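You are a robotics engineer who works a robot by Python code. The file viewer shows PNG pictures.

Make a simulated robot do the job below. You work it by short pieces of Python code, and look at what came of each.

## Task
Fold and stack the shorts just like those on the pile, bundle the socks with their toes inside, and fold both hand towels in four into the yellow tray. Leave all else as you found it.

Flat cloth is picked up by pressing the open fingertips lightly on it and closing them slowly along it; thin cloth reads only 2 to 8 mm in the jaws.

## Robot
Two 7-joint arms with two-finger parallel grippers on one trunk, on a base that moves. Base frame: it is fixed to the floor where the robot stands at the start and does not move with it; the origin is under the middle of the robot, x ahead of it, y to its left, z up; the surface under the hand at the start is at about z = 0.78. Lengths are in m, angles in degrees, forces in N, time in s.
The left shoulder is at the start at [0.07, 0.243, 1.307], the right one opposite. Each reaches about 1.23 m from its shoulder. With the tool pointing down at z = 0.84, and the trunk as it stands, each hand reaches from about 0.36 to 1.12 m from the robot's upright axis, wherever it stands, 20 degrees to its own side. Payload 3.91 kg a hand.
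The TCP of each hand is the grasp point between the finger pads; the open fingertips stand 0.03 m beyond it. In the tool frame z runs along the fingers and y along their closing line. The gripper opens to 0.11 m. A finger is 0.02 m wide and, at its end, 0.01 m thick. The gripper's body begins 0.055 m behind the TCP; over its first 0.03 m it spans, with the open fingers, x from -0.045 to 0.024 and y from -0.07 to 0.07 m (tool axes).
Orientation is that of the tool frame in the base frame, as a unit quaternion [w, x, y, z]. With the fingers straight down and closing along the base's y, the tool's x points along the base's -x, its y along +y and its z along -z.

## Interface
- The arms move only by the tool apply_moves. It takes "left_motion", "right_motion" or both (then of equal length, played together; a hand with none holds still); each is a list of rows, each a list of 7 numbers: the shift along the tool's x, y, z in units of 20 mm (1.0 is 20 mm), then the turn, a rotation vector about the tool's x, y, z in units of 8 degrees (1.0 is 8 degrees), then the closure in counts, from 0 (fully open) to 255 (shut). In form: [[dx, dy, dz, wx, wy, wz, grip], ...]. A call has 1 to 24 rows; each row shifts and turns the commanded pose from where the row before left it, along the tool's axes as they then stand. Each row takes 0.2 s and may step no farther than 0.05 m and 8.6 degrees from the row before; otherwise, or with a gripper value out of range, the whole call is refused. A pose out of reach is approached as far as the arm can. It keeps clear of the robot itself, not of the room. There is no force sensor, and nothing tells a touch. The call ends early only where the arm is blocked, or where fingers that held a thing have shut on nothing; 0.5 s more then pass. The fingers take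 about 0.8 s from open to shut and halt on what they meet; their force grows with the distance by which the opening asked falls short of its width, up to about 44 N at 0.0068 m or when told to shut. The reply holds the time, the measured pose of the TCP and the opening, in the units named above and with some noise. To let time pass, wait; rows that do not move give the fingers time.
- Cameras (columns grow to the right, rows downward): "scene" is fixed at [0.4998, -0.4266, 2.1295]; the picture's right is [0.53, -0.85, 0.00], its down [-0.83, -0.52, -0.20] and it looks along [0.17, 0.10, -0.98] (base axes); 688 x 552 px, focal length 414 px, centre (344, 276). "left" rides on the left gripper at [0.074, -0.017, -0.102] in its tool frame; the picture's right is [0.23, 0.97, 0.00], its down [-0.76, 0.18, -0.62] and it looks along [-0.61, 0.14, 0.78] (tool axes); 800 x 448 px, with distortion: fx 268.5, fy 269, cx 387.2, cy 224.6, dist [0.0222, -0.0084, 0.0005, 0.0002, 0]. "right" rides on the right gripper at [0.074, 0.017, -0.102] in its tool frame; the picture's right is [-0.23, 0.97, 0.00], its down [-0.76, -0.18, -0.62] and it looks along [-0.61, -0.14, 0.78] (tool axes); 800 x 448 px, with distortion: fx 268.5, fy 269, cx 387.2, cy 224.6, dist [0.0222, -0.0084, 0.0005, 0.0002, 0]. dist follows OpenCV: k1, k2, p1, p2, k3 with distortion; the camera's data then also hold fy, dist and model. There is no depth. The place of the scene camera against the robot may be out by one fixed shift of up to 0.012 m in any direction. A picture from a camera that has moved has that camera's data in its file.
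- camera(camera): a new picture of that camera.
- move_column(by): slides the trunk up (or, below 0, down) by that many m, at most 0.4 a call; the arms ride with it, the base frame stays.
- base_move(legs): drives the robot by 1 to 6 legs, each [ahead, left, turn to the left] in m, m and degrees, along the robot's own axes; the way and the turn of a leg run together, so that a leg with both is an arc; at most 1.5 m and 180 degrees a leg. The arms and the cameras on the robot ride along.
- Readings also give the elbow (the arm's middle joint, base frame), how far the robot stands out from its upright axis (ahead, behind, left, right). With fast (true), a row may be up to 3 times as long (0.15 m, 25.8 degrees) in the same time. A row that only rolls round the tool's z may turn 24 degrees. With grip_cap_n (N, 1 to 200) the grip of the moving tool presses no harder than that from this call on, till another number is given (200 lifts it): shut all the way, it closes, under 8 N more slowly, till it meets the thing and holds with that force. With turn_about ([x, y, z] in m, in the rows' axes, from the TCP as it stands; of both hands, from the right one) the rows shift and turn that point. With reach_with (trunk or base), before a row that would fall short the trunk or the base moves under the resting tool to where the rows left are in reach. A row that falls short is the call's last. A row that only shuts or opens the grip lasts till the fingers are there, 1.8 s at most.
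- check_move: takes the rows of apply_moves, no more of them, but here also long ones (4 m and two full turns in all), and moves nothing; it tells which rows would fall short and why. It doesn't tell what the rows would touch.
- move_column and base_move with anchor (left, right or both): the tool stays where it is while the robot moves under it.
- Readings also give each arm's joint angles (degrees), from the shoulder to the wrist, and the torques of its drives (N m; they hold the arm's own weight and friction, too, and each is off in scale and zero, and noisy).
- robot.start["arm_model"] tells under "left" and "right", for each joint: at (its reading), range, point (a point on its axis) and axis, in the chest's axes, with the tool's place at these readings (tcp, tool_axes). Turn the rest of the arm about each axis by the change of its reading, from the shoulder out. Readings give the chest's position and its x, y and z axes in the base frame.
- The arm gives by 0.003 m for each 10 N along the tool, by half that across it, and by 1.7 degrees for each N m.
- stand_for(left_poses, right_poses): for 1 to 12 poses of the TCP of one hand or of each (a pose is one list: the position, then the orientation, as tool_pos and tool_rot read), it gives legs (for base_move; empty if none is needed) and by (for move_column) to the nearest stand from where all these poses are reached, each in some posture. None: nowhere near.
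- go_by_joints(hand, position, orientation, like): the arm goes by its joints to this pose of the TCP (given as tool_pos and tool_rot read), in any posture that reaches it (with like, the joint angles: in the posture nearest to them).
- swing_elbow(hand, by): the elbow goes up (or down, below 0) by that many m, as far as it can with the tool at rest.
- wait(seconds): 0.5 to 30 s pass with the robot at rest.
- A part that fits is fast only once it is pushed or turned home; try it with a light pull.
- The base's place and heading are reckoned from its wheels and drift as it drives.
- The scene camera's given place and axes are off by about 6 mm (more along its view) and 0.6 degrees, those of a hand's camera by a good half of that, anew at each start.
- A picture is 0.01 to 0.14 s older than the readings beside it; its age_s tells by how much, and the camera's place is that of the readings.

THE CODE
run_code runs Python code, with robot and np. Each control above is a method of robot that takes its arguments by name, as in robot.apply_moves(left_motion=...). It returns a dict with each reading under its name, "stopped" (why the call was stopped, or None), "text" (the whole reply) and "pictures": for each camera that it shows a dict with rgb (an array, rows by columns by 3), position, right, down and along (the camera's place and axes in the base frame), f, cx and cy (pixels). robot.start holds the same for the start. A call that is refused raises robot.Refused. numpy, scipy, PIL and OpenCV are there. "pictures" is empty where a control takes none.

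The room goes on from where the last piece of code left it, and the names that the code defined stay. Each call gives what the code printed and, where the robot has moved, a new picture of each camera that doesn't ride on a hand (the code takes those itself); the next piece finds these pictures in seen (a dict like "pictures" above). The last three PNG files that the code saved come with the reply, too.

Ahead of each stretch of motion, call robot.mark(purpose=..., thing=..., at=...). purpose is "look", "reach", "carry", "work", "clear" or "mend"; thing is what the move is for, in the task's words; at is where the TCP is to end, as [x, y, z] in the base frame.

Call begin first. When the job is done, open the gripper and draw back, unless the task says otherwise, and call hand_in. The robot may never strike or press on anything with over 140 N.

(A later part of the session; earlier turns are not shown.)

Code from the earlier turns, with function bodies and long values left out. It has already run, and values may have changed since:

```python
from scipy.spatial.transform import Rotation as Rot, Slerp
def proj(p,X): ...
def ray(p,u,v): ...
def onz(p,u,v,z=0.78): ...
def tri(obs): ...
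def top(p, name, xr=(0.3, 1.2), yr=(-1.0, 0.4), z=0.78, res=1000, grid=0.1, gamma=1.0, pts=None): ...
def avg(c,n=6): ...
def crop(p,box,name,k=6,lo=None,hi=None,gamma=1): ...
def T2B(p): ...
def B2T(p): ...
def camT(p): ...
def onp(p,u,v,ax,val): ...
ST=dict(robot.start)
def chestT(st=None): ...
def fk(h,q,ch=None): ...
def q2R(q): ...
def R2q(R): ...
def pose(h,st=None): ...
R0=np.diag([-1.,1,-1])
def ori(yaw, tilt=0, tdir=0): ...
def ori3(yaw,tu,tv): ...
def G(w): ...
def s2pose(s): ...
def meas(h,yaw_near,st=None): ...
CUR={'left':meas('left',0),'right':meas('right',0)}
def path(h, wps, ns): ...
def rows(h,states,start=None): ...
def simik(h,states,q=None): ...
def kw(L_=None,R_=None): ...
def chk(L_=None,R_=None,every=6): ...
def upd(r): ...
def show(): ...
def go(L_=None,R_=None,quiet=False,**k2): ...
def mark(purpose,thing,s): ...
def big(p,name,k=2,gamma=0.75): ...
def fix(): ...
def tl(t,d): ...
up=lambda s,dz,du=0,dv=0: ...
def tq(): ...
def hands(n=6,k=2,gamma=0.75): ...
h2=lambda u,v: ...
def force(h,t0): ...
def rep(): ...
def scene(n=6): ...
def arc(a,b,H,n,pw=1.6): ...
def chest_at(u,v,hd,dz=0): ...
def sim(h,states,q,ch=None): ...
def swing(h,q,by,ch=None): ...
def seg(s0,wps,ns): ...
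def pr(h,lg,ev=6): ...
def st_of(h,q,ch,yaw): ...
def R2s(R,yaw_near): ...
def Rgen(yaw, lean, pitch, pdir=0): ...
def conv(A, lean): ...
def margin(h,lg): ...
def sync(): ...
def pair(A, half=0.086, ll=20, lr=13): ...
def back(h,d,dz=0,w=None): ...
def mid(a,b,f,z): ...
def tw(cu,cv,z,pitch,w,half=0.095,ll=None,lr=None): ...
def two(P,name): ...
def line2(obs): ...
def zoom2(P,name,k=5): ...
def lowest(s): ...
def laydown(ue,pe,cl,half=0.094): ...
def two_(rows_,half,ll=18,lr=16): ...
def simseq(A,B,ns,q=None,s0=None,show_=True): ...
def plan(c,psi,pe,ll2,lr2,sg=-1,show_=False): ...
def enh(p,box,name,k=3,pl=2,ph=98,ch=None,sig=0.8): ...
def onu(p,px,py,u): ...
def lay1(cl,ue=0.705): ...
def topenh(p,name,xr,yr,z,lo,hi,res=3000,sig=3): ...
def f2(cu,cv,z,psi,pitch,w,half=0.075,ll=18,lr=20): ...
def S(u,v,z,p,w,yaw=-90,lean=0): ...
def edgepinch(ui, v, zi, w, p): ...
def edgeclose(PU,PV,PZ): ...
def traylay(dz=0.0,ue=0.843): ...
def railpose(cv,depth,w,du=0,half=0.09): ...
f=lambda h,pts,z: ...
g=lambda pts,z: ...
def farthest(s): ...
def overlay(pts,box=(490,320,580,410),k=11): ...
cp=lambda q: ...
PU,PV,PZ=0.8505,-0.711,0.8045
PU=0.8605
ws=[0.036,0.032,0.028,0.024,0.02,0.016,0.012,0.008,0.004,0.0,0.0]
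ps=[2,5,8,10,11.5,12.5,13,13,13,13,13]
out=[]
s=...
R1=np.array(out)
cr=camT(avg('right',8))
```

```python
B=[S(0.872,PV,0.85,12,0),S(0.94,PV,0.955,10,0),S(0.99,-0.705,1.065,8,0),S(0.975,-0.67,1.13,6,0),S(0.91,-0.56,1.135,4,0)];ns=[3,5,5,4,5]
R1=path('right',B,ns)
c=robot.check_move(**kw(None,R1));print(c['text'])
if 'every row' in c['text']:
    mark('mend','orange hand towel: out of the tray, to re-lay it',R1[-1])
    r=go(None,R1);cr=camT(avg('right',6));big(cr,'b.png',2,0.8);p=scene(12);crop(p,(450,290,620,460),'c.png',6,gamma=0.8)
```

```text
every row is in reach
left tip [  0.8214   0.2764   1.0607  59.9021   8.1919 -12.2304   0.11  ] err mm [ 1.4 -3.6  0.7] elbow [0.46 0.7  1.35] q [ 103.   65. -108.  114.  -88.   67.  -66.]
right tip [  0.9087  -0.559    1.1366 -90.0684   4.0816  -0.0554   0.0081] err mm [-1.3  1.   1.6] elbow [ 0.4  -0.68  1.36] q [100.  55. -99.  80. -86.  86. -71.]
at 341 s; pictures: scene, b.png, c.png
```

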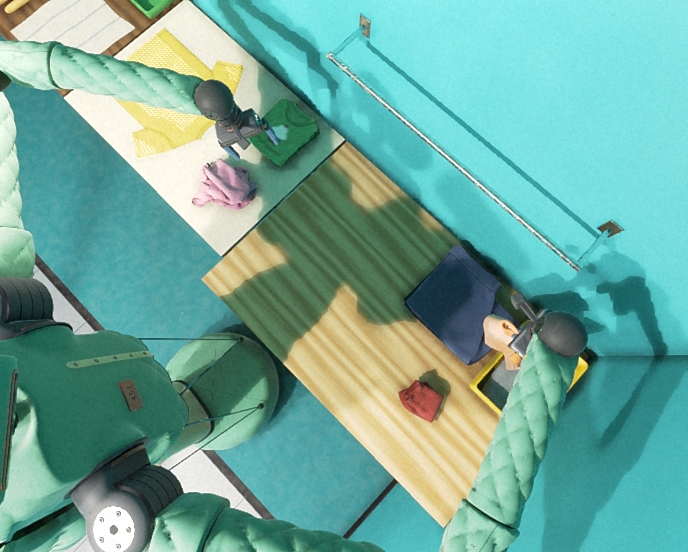

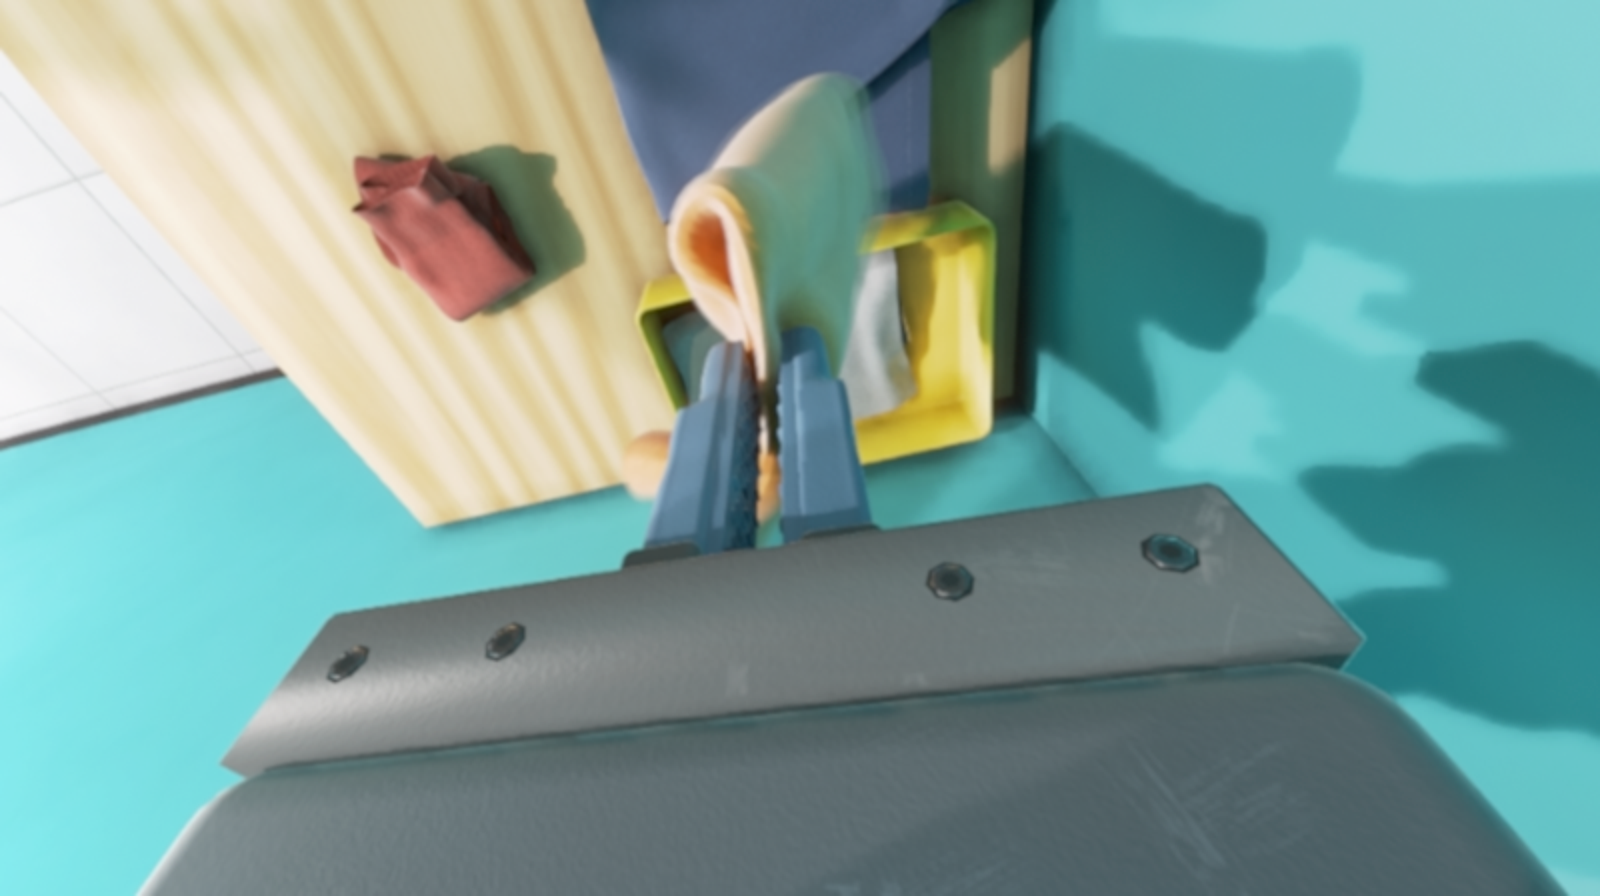

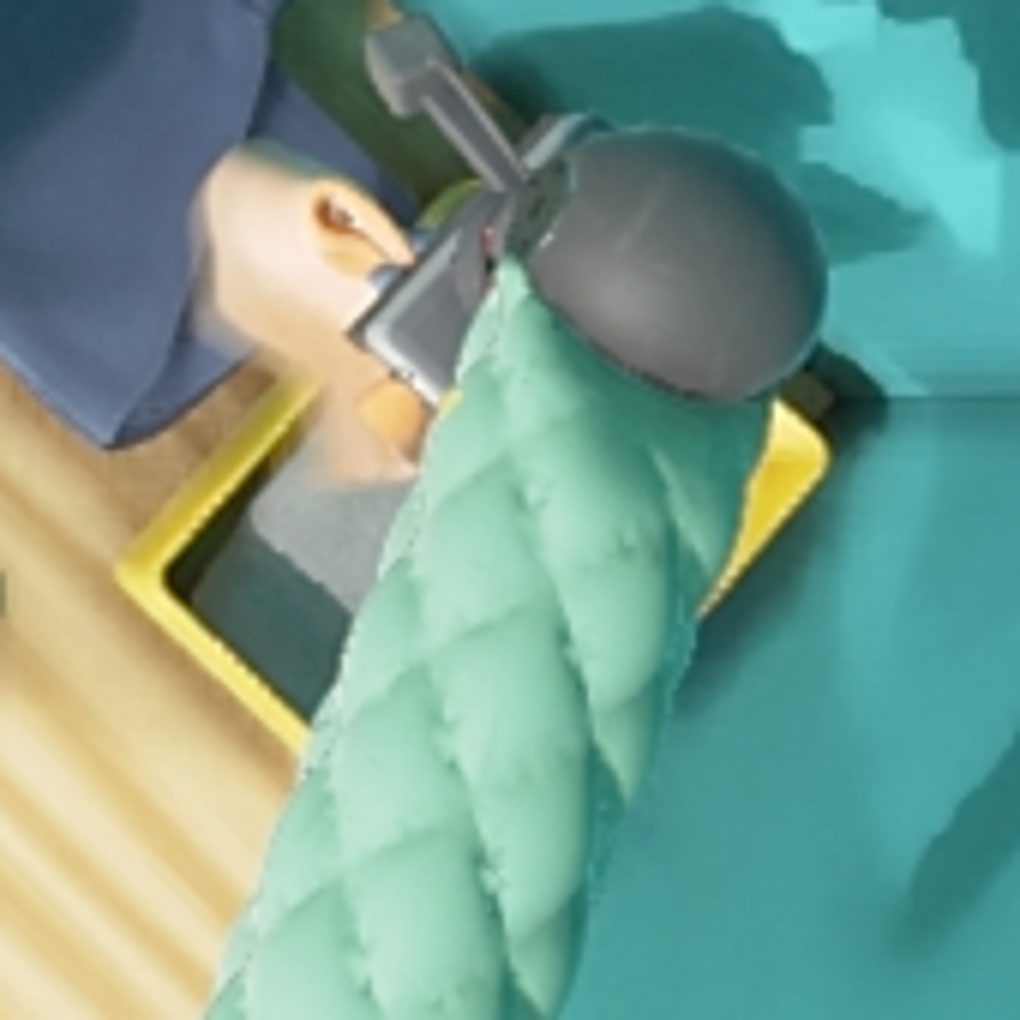

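```python
import inspect
p=scene(8); big(p,'s.png',2,0.8)
P=hands(8)
show()
```

```text
left tip [  0.8214   0.2764   1.0607  59.9021   8.1919 -12.2304   0.11  ] err mm [ 1.4 -3.6  0.7] elbow [0.46 0.7  1.35] q [ 103.   65. -108.  114.  -88.   67.  -66.]
right tip [  0.9087  -0.559    1.1366 -90.0684   4.0816  -0.0554   0.0081] err mm [-1.3  1.   1.6] elbow [ 0.4  -0.68  1.36] q [100.  55. -99.  80. -86.  86. -71.]
at 345 s; pictures: s.png, a.png, b.png
```

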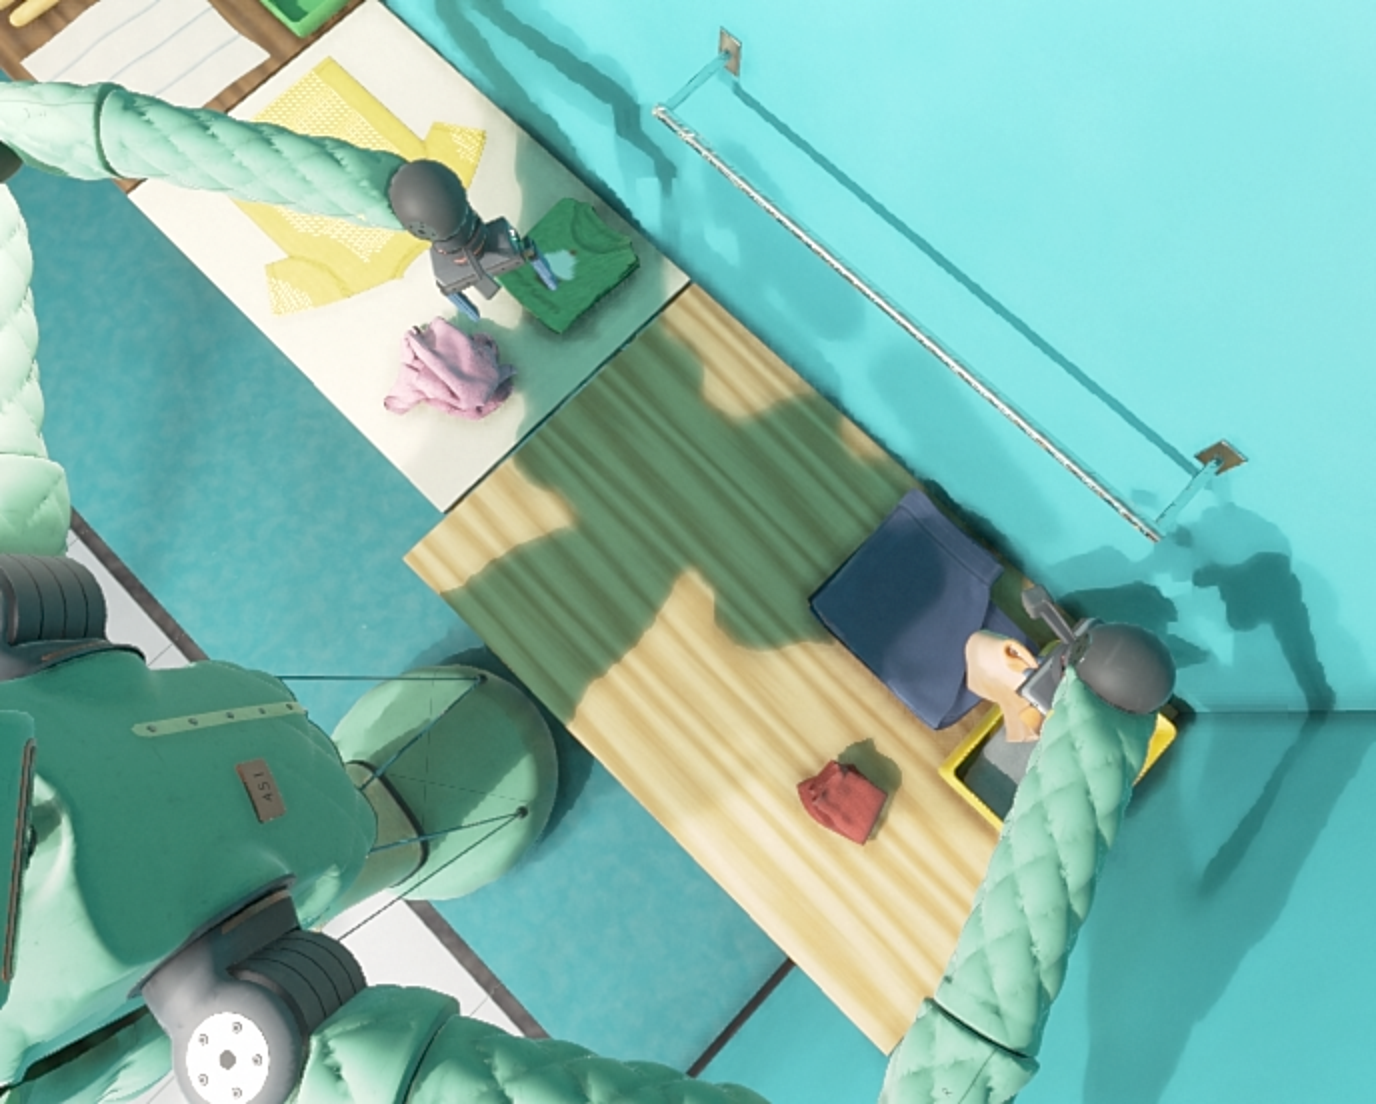

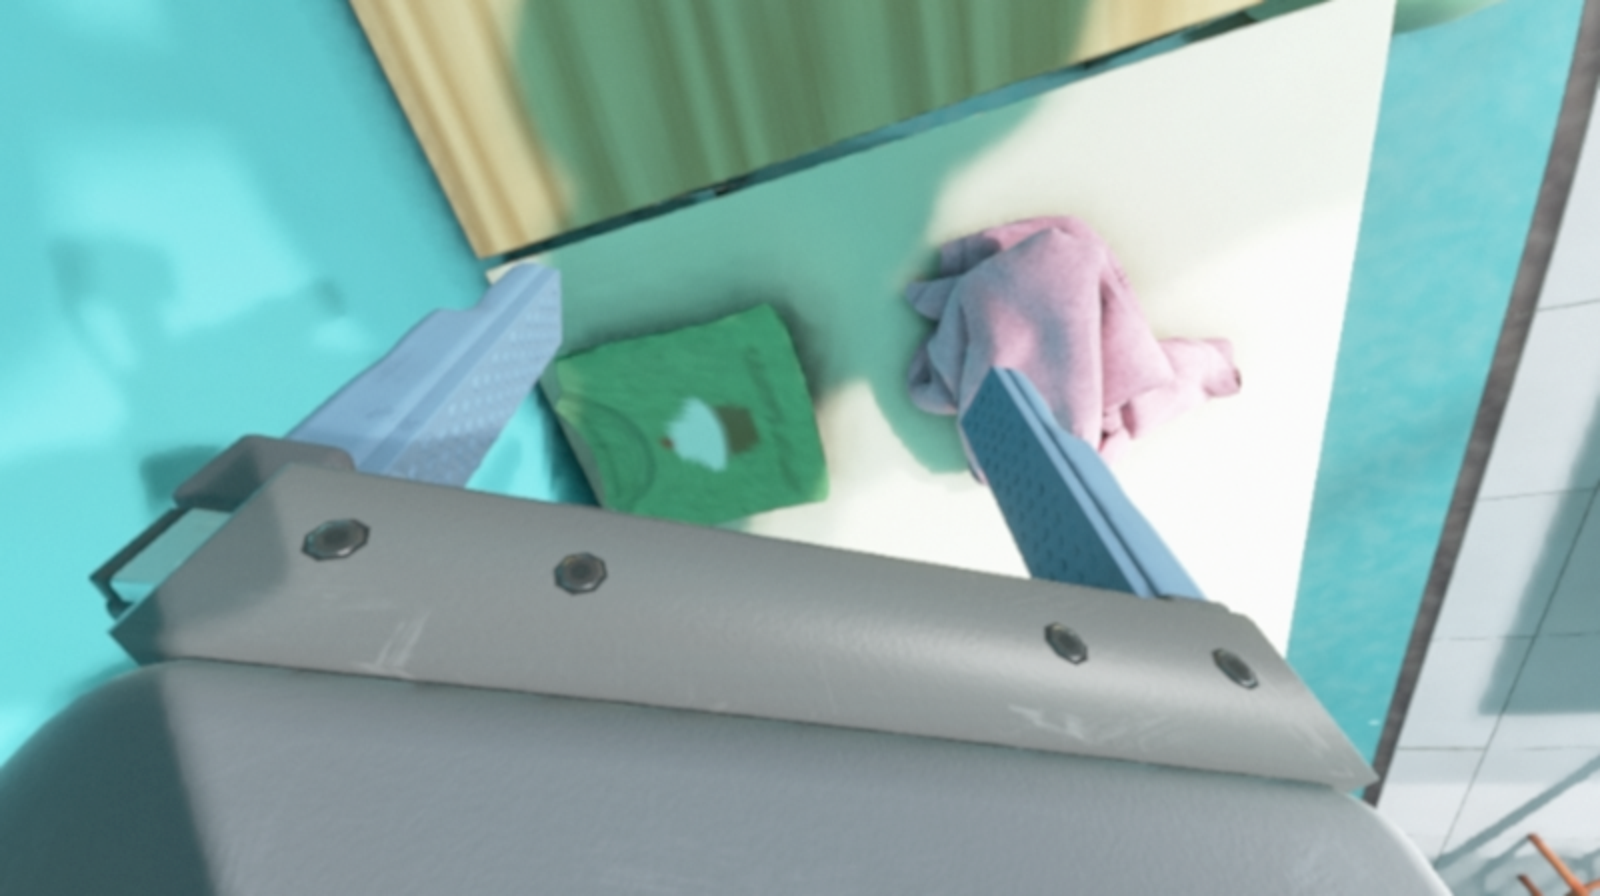

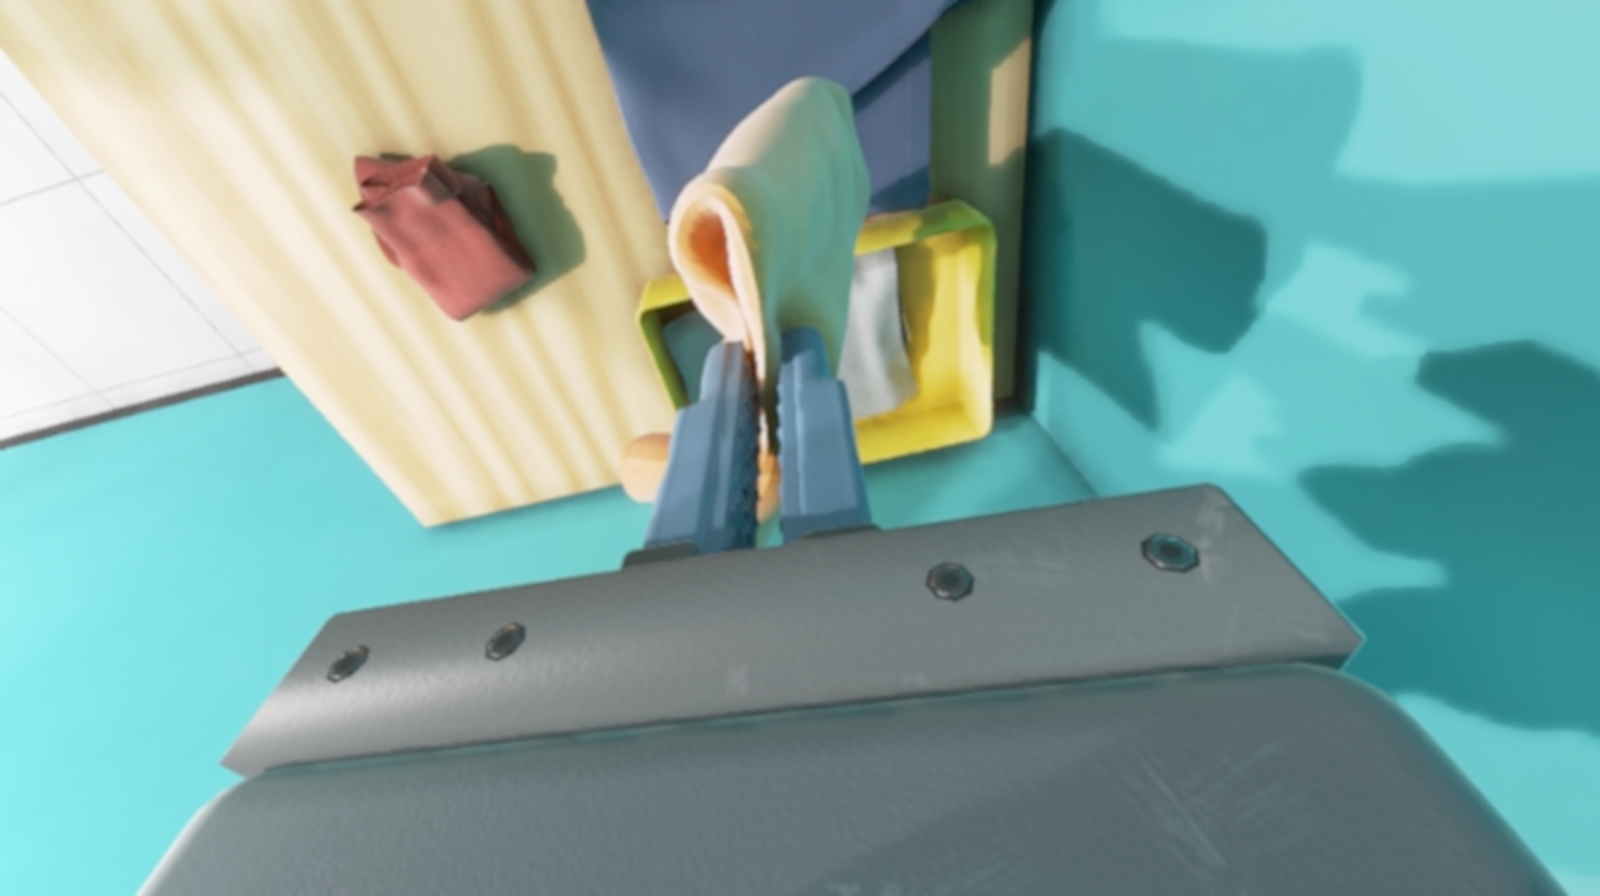

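```python
print(chestT())
def chs(bu,bv,hd,dz=0):
    R=Rot.from_euler('z',hd,degrees=True).as_matrix()
    return (np.array([bu,bv,1.305+dz])+R@np.array([0.009,0.002,0]),R)
def simb(h,states,q,chs_):
    lg=[]
    for s,c in zip(states,chs_):
        l=sim(h,[s],q,c)[0];q=l[0];lg.append(l)
    return lg
# stretcher state: centre cu,cv,z, psi = direction from right tip to left tip, half distance; closing along psi
def st2(cu,cv,z,psi,half,w,lean=15,pin=0,dzl=0):
    d=half*np.array([np.cos(np.radians(psi)),np.sin(np.radians(psi))])
    # lean: fingers point toward heading psi-90 (away from robot); pin: fingers point inward
    out=[]
    for sg,yaw in((1,psi+90),(-1,psi-90)):
        R=ori(0,lean,psi-90)@R0@ori(0,pin,psi+(180 if sg>0 else 0))@R0@ori(yaw)
        out.append(np.array([cu+sg*d[0],cv+sg*d[1],z+(dzl if sg>0 else 0),*R2s(R,yaw),w]))
    return out
print(st2(0.935,-0.74,0.825,0,0.095,0))
b0=np.array([0.065,0.019,-6.3,0])
for b1 in [(0.09,-0.04,-48,0),(0.09,-0.04,-48,-0.1),(0.09,-0.08,-40,-0.05),(0.09,-0.12,-35,-0.05),(0.09,-0.12,-45,-0.05),(0.09,-0.06,-55,-0.05)]:
  for lean in (15,25):
    b1=np.array(b1,float);print(b1,lean)
    pk=st2(0.72,-0.12,0.80,60,0.095,0,5);hi=st2(0.935,-0.74,0.98,0,0.09,0,lean);lo=st2(0.935,-0.74,0.825,0,0.095,0,lean)
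    for i,h in enumerate(('left','right')):
        l0=sim(h,seg(CUR[h],[pk[i]],[20]),ST[h+'_joint angles'],chs(*b0))
        S_=seg(pk[i],[hi[i],lo[i]],[20,6]);C=[chs(*(b0+(b1-b0)*min(1,(k+1)/20))) for k in range(26)]
        lg=simb(h,S_,l0[-1][0],C)
        print('   ',h,margin(h,lg),lg[-1][0].round(),lg[-1][1].round(2))
```

```text
(array([0.0734, 0.0214, 1.3048]), array([[ 0.9943,  0.1066,  0.0092],
       [-0.1066,  0.9943, -0.0011],
       [-0.0093,  0.0001,  1.    ]]))
[array([  1.03 ,  -0.74 ,   0.825,  90.   ,   0.   , -15.   ,   0.   ]), array([  0.84 ,  -0.74 ,   0.825, -90.   ,   0.   , -15.   ,   0.   ])]
[  0.09  -0.04 -48.     0.  ] 15
    left margin [0. 0. 0. 0. 0. 0. 0.] elbow zmin 0.84 vmin -0.35 err 2.370 maxdq 242 [ 170.  147.   89.    2.  102. -115.   27.] [0.5  0.29 0.84]
    right margin [80. 18. 35. 30. 52. 36. 79.] elbow zmin 1.19 vmin -0.70 err 0.000 maxdq 4 [  78.   -5. -105.   34. -101.   71.  -93.] [ 0.37 -0.58  1.19]
[  0.09  -0.04 -48.     0.  ] 25
    left margin [ 86.  28.  38.   4.  59.  50. 121.] elbow zmin 1.16 vmin -0.27 err 0.011 maxdq 10 [ 74.   5. -85.   6. -76.  57. -49.] [ 0.72 -0.26  1.16]
    right margin [79. 18. 35. 30. 52. 34. 88.] elbow zmin 1.19 vmin -0.70 err 0.000 maxdq 4 [  78.   -5. -108.   39. -110.   71.  -84.] [ 0.37 -0.58  1.19]
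[  0.09  -0.04 -48.    -0.1 ] 15
    left margin [0. 0. 0. 0. 0. 0. 0.] elbow zmin 0.92 vmin -0.45 err 2.093 maxdq 344 [ -66.  -23. -147.    2. -164. -115.  172.] [-0.16  0.26  1.03]
    right margin [77. 22. 35. 30. 52. 31. 81.] elbow zmin 1.15 vmin -0.71 err 0.000 maxdq 4 [  85.   -1. -104.   44.  -99.   76.  -90.] [ 0.36 -0.62  1.15]
[  0.09  -0.04 -48.    -0.1 ] 25
    left margin [ 82.  30.  38.  26.  60.  48. 121.] elbow zmin 1.11 vmin -0.24 err 0.000 maxdq 6 [ 79.  16. -88.  28. -80.  59. -34.] [ 0.76 -0.24  1.11]
    right margin [76. 22. 35. 30. 52. 31. 87.] elbow zmin 1.15 vmin -0.70 err 0.000 maxdq 4 [  85.   -1. -107.   48. -108.   76.  -83.] [ 0.36 -0.62  1.15]
[  0.09  -0.08 -40.    -0.05] 15
    left margin [84.  0. 38.  0. 60. 28. 52.] elbow zmin 1.16 vmin -0.43 err 0.639 maxdq 62 [  83.  -23.  -84.    2.  -69.   87. -120.] [ 0.51 -0.43  1.21]
    right margin [78. 33. 35. 30. 52. 32. 92.] elbow zmin 1.19 vmin -0.73 err 0.000 maxdq 4 [  83.   10. -106.   56. -101.   74.  -80.] [ 0.36 -0.7   1.19]
[  0.09  -0.08 -40.    -0.05] 25
    left margin [ 85.  23.  38.   6.  59.  49. 121.] elbow zmin 1.14 vmin -0.30 err 0.001 maxdq 13 [ 76.  -0. -85.   8. -78.  60. -48.] [ 0.68 -0.3   1.14]
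    right margin [77. 32. 35. 30. 52. 31. 95.] elbow zmin 1.19 vmin -0.72 err 0.000 maxdq 3 [  84.    9. -108.   59. -110.   76.  -73.] [ 0.37 -0.69  1.19]
[  0.09  -0.12 -35.    -0.05] 15
    left margin [ 84.   5.  38.   0.  60.  40. 114.] elbow zmin 1.14 vmin -0.38 err 0.130 maxdq 15 [ 77. -18. -89.   2. -78.  68. -58.] [ 0.67 -0.32  1.14]
    right margin [77. 40. 35. 29. 52. 31. 95.] elbow zmin 1.20 vmin -0.77 err 0.000 maxdq 3 [  84.   17. -106.   65. -102.   75.  -72.] [ 0.37 -0.76  1.2 ]
[  0.09  -0.12 -35.    -0.05] 25
    left margin [ 85.  22.  38.  17.  60.  49. 122.] elbow zmin 1.13 vmin -0.28 err 0.000 maxdq 7 [ 76.   1. -87.  19. -80.  59. -43.] [ 0.71 -0.28  1.13]
    right margin [76. 38. 35. 29. 52. 29. 96.] elbow zmin 1.20 vmin -0.76 err 0.000 maxdq 3 [  85.   15. -109.   67. -111.   78.  -66.] [ 0.38 -0.75  1.2 ]
[  0.09  -0.12 -45.    -0.05] 15
    left margin [ 83.  30.  38.  32.  60.  43. 121.] elbow zmin 1.15 vmin -0.27 err 0.000 maxdq 6 [ 78.  17. -94.  34. -83.  64. -30.] [ 0.77 -0.27  1.15]
    right margin [78. 25. 35. 30. 52. 32. 93.] elbow zmin 1.18 vmin -0.74 err 0.000 maxdq 4 [  83.    2. -106.   54. -102.   75.  -78.] [ 0.36 -0.71  1.18]
[  0.09  -0.12 -45.    -0.05] 25
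    left margin [ 85.  35.  38.  41.  59.  50. 121.] elbow zmin 1.14 vmin -0.22 err 0.000 maxdq 6 [ 76.  23. -90.  43. -82.  55. -30.] [ 0.79 -0.22  1.14]
    right margin [77. 24. 35. 30. 52. 30. 95.] elbow zmin 1.19 vmin -0.73 err 0.000 maxdq 3 [  83.    1. -108.   57. -110.   77.  -72.] [ 0.37 -0.7   1.19]
[  0.09  -0.06 -55.    -0.05] 15
    left margin [ 83.  36.  38.  32.  59.  43. 121.] elbow zmin 1.15 vmin -0.26 err 0.000 maxdq 6 [ 78.  26. -94.  34. -82.  63. -29.] [ 0.78 -0.26  1.15]
    right margin [79.  8. 35. 28. 52. 33. 77.] elbow zmin 1.16 vmin -0.70 err 0.000 maxdq 5 [  80.  -15. -105.   30. -100.   74.  -95.] [ 0.37 -0.57  1.16]
[  0.09  -0.06 -55.    -0.05] 25
    left margin [ 85.  40.  38.  41.  59.  50. 121.] elbow zmin 1.14 vmin -0.21 err 0.000 maxdq 6 [ 76.  31. -90.  43. -81.  54. -28.] [ 0.81 -0.21  1.14]
    right margin [78.  9. 35. 30. 52. 32. 85.] elbow zmin 1.16 vmin -0.70 err 0.000 maxdq 4 [  80.  -14. -108.   36. -109.   73.  -87.] [ 0.36 -0.57  1.16]
at 345 s; pictures: none, as the robot has not moved
```

```python
E=np.array([0.83,-0.05]);D=np.array([np.cos(np.radians(45)),np.sin(np.radians(45))])
def SL(d,z,p,w=0): return S(*(E+d*D),z,p,w,yaw=-45)
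carry=path('right',[S(0.76,-0.45,1.125,0,0,yaw=-70),SL(-0.32,1.05,-6)],[7,8])
layw=[SL(-0.30,0.995,-10),SL(-0.235,0.965,-13),SL(-0.165,0.93,-15),SL(-0.095,0.88,-17),SL(-0.04,0.828,-18),SL(0,0.80,-18)];layn=[3,4,4,5,4,4]
lay=seg(carry[-1],layw,layn)
lg=sim('right',np.vstack([carry,lay]),ST['right_joint angles']);print(margin('right',lg))
for i in (6,14,17,25,38): print(lg[i][0].round(),lg[i][1].round(2))
print(robot.check_move(**kw(None,carry))['text'])
print(carry[-1],lay[-1],lowest(lay[-1]))
```

```text
margin [69. 38. 39. 15. 72. 26. 96.] elbow zmin 1.20 vmin -0.72 err 0.000 maxdq 4
[ 101.   63. -100.  105.  -85.   89.  -74.] [ 0.33 -0.71  1.35]
[  97.   58. -103.  129.  -89.   88.  -70.] [ 0.38 -0.69  1.34]
[  94.   53. -106.  125.  -92.   87.  -69.] [ 0.42 -0.67  1.32]
[  89.   36. -106.  108.  -91.   88.  -68.] [ 0.54 -0.55  1.29]
[  80.   15. -108.   78.  -92.   85.  -76.] [ 0.62 -0.38  1.2 ]
every row is in reach
[  0.6037  -0.2763   1.05   -45.      -4.2426  -4.2426   0.    ] [  0.83    -0.05     0.8    -45.     -12.7279 -12.7279   0.    ] (np.float64(0.8592), np.float64(0.7969))
at 345 s; pictures: scene
```

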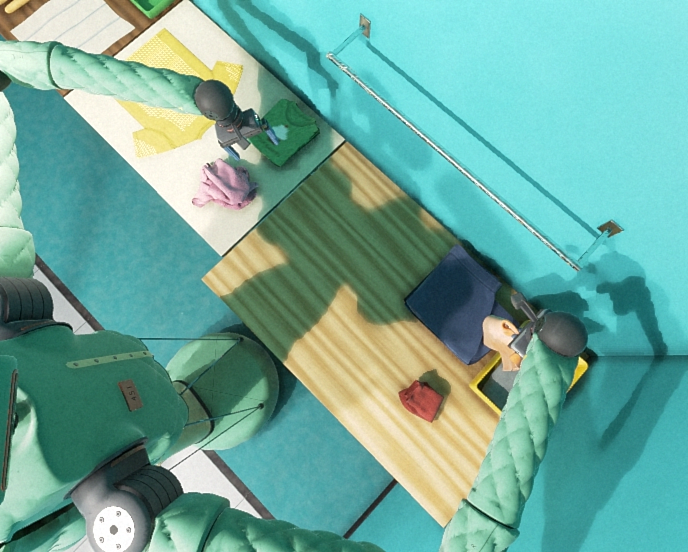

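```python
mark('mend','orange hand towel',carry[-1])
go(None,carry)
p=scene(8); big(p,'s.png',2,0.8)
pr=camT(avg('right',6)); big(pr,'b.png',2,0.75)
top(p,'t.png',xr=(0.74,1.14),yr=(-0.92,-0.56),z=0.80,res=2500,grid=0.05,gamma=0.8);
```

```text
left tip [  0.8213   0.2772   1.0606  59.9021   8.1919 -12.2304   0.11  ] err mm [ 1.3 -2.8  0.6] elbow [0.46 0.7  1.36] q [ 104.   65. -110.  114.  -87.   66.  -66.]
right tip [  0.6028  -0.2767   1.0521 -45.14    -4.3221  -4.1032   0.0078] err mm [-0.9 -0.4  2.1] elbow [ 0.37 -0.7   1.34] q [  98.   58. -103.  130.  -89.   88.  -69.]
at 351 s; pictures: scene, s.png, b.png, t.png
```

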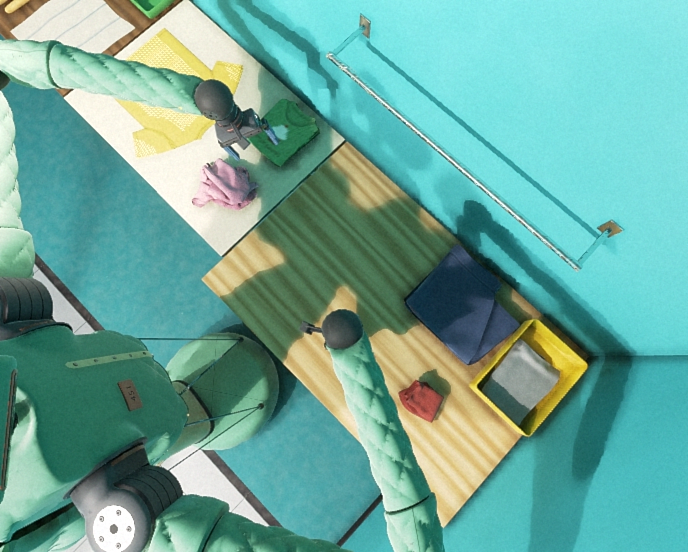

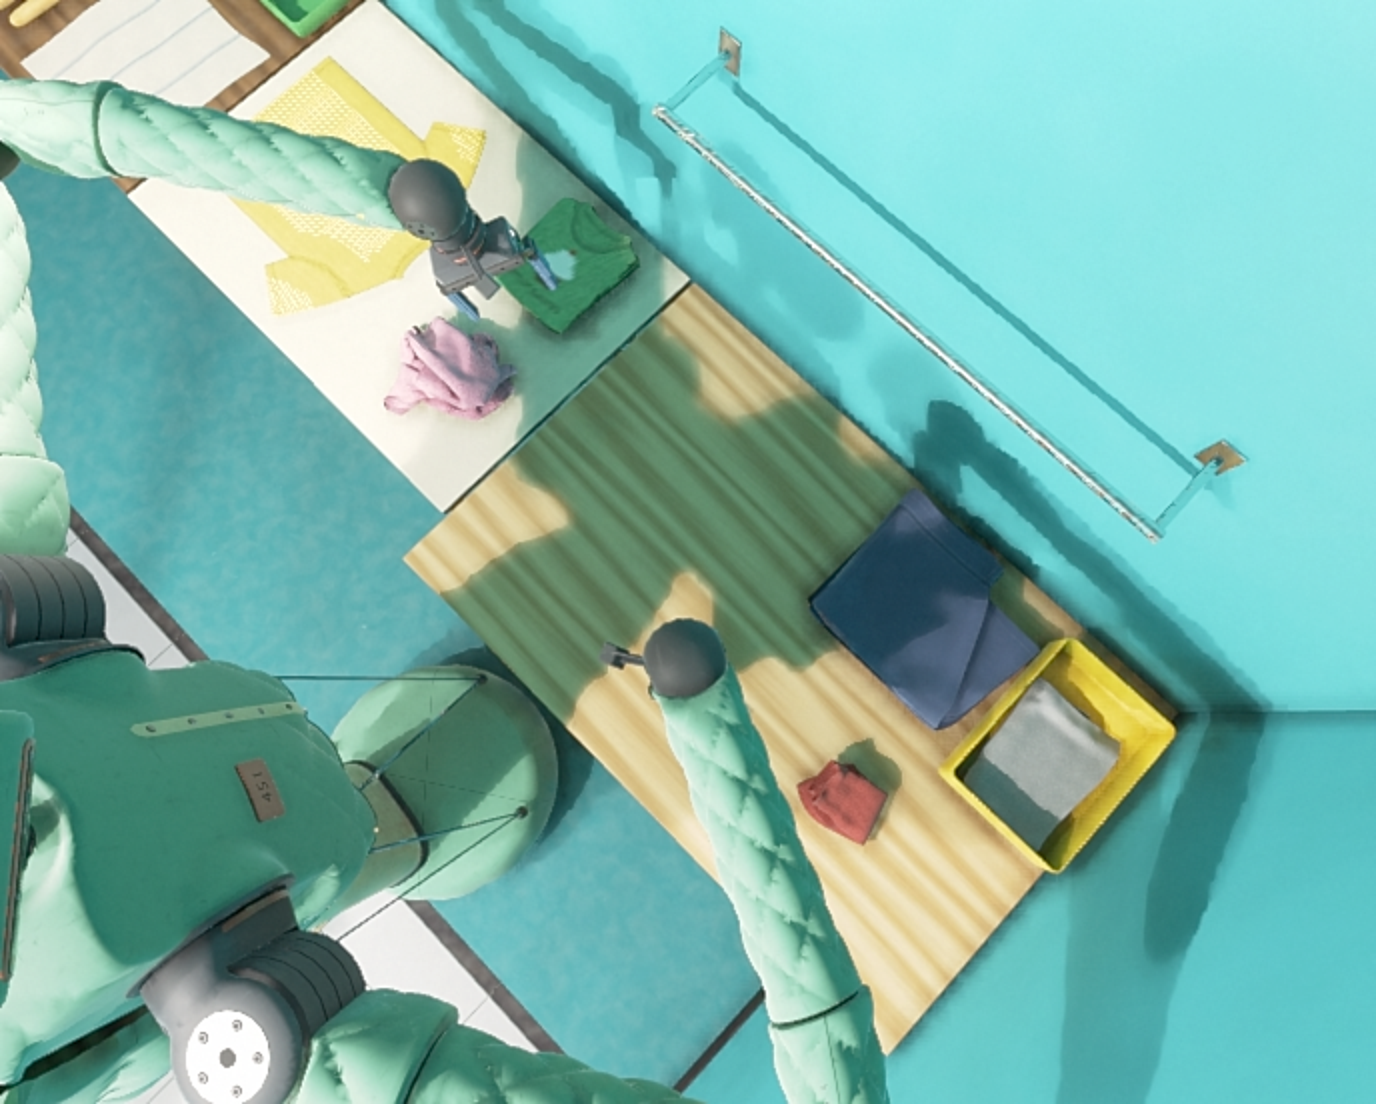

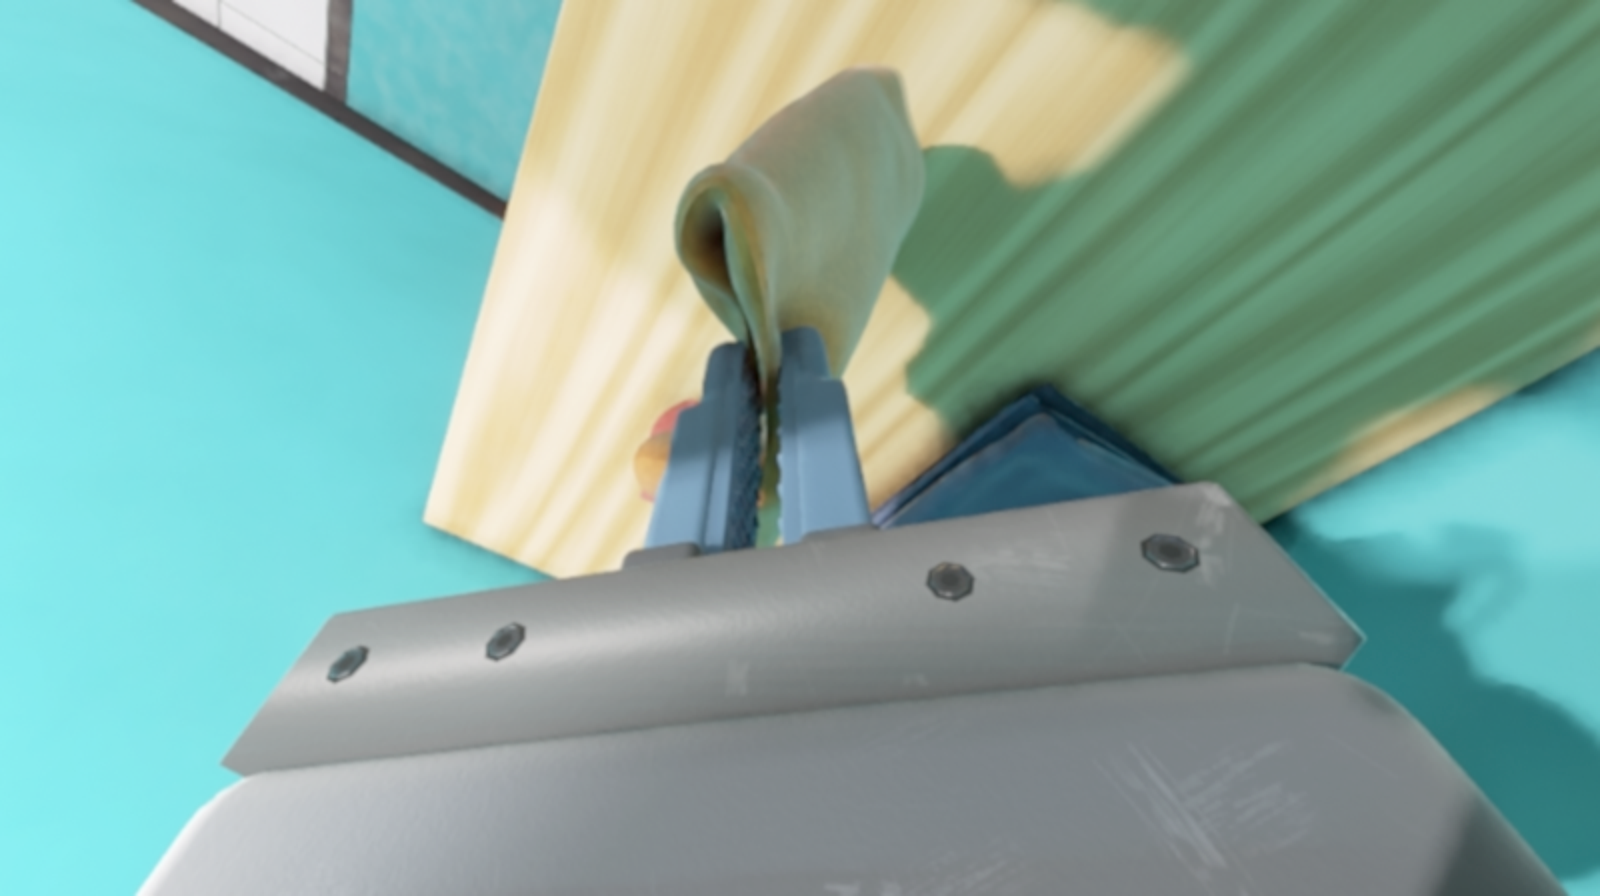

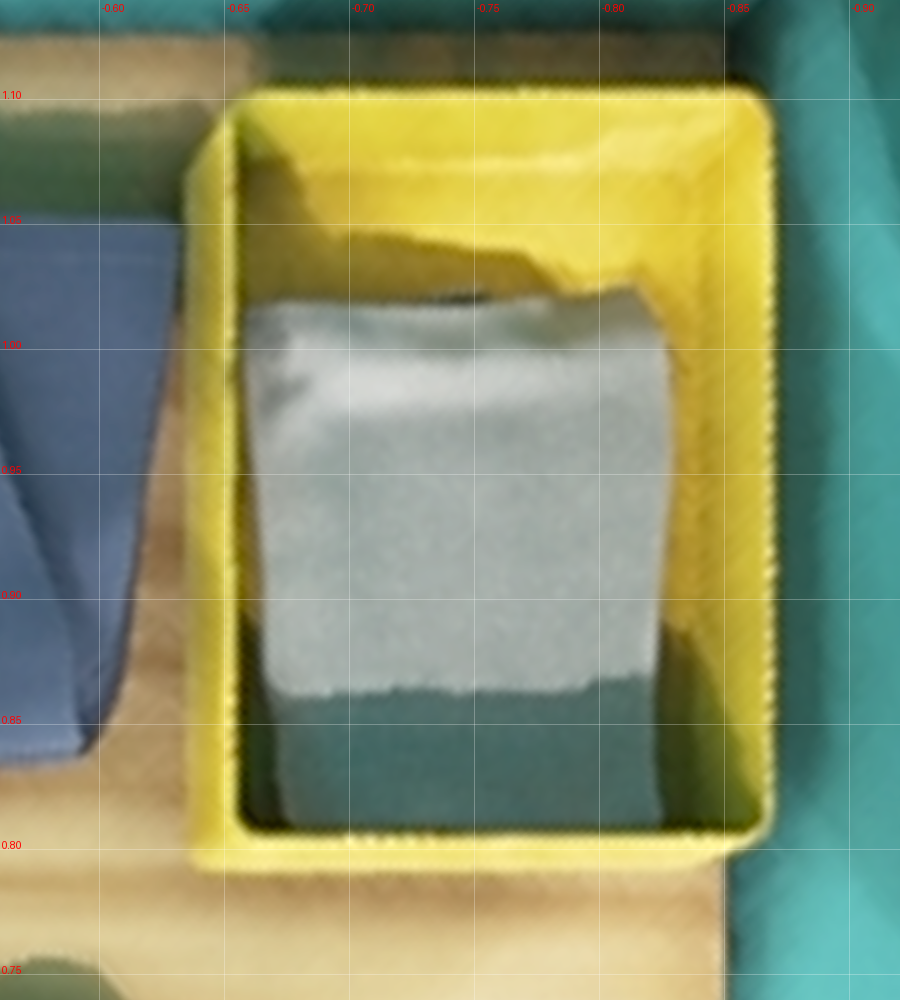

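```python
lay=path('right',layw,layn)
print(robot.check_move(**kw(None,lay))['text'])
mark('mend','orange hand towel',lay[-1])
go(None,lay)
p=scene(8)
P=hands(6)
top(p,'t.png',xr=(0.55,1.0),yr=(-0.35,0.1),z=0.79,res=2000,grid=0.05,gamma=0.8);
```

```text
every row is in reach
left tip [  0.8215   0.2776   1.0604  59.9021   8.1919 -12.2304   0.11  ] err mm [ 1.5 -2.4  0.4] elbow [0.46 0.7  1.35] q [ 104.   65. -110.  115.  -87.   67.  -66.]
right tip [  0.8282  -0.0498   0.8017 -44.9283 -13.058  -12.6017   0.0078] err mm [-1.8  0.2  1.7] elbow [ 0.61 -0.39  1.2 ] q [  81.   16. -108.   81.  -91.   86.  -75.]
at 357 s; pictures: scene, a.png, b.png, t.png
```

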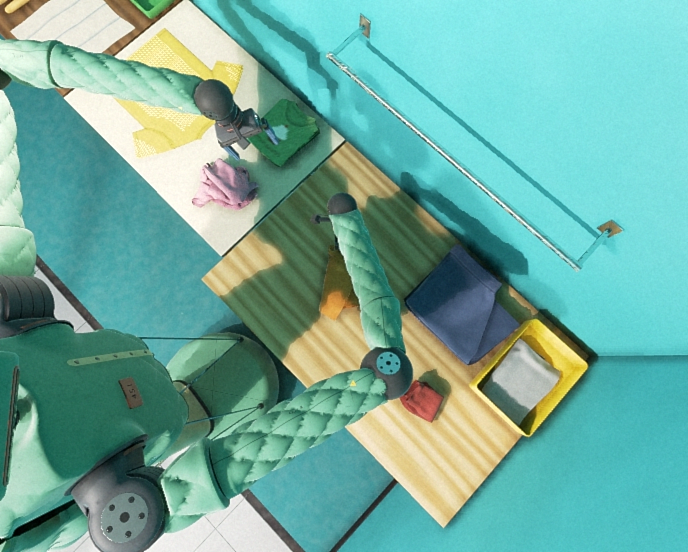

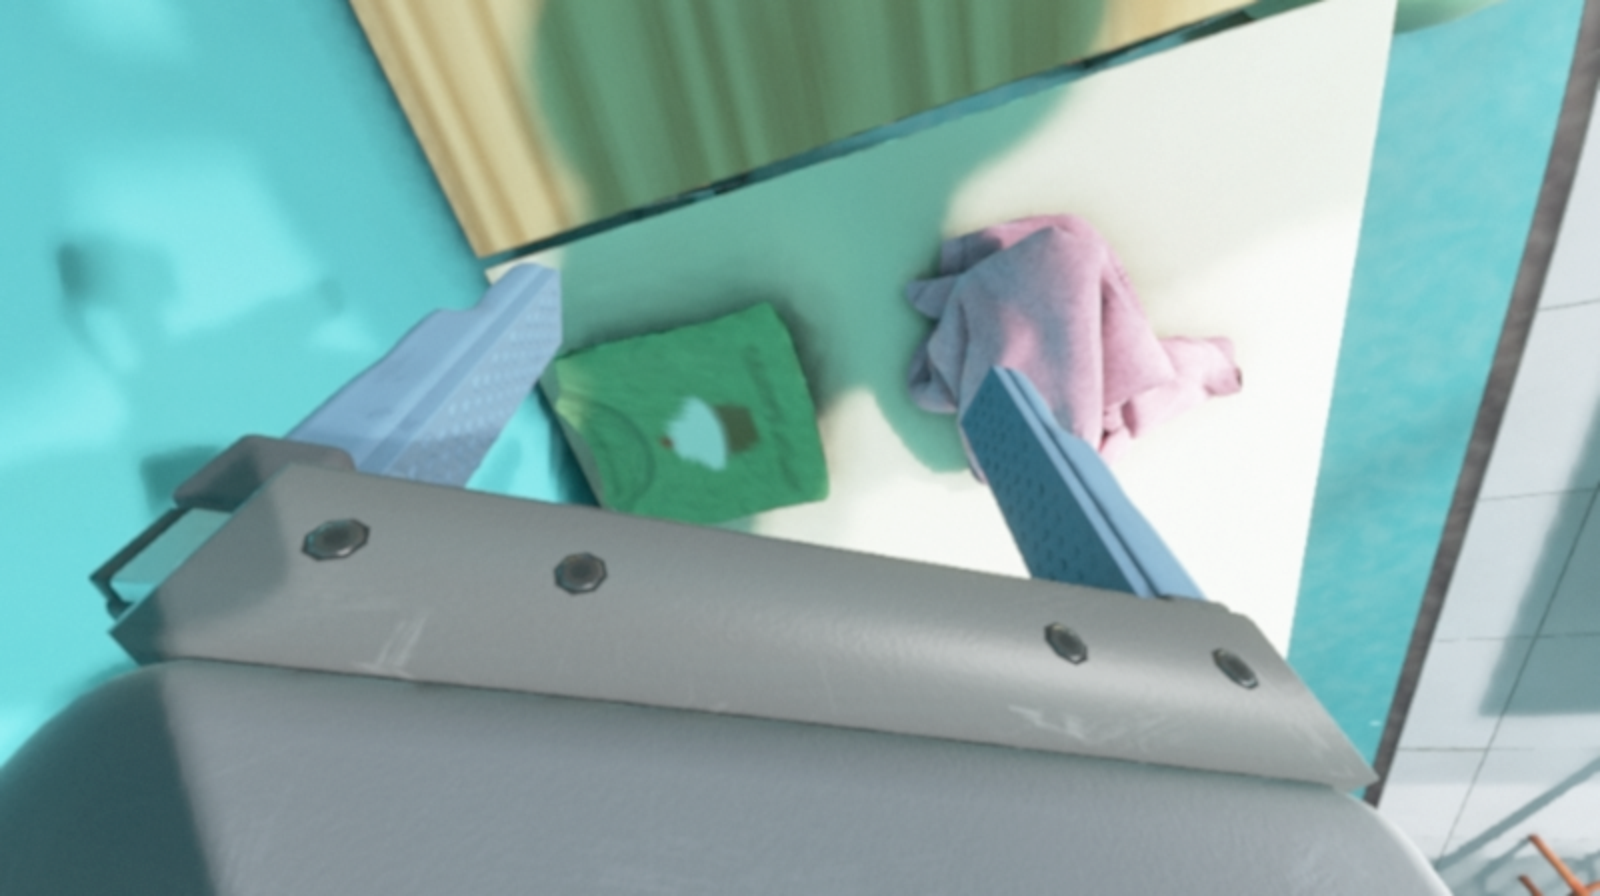

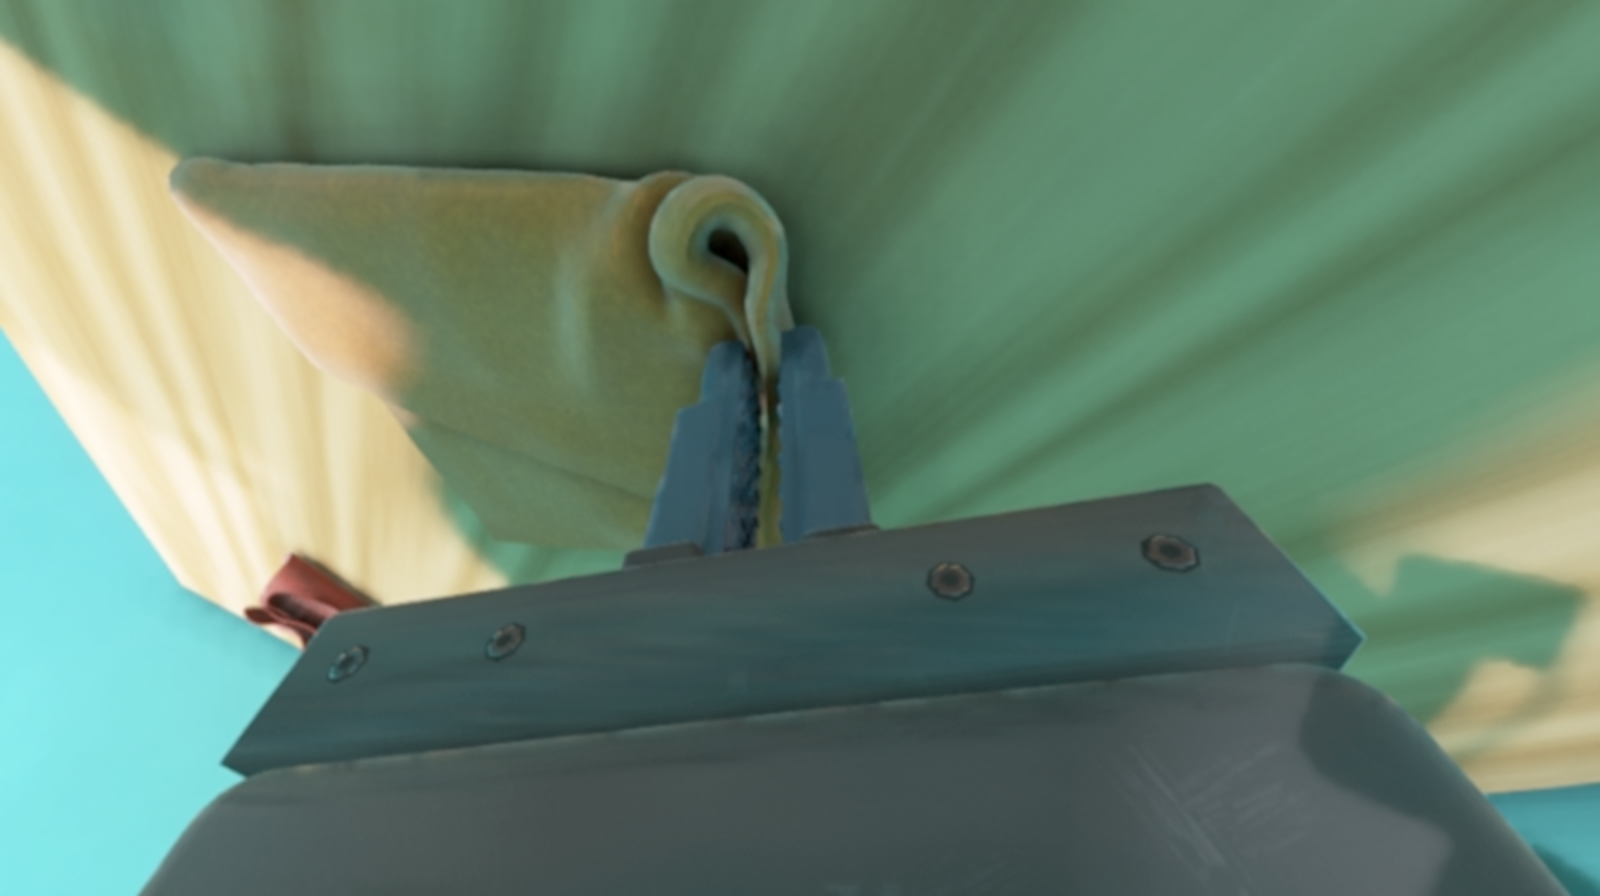

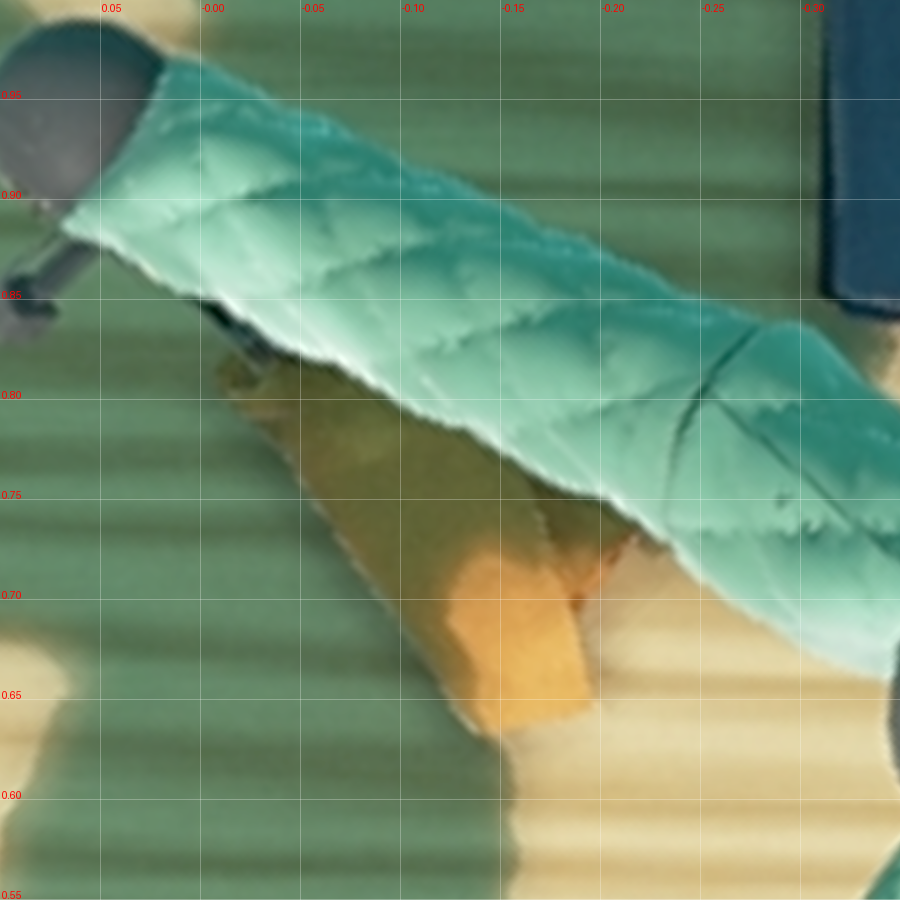

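```python
pr=camT(avg('right',10))
top(pr,'t.png',xr=(0.58,0.95),yr=(-0.38,0.05),z=0.788,res=2400,grid=0.05,gamma=0.7)
crop(pr,(70,60,430,300),'c.png',4,gamma=0.7);
```

```text
at 357 s; pictures: t.png, c.png
```

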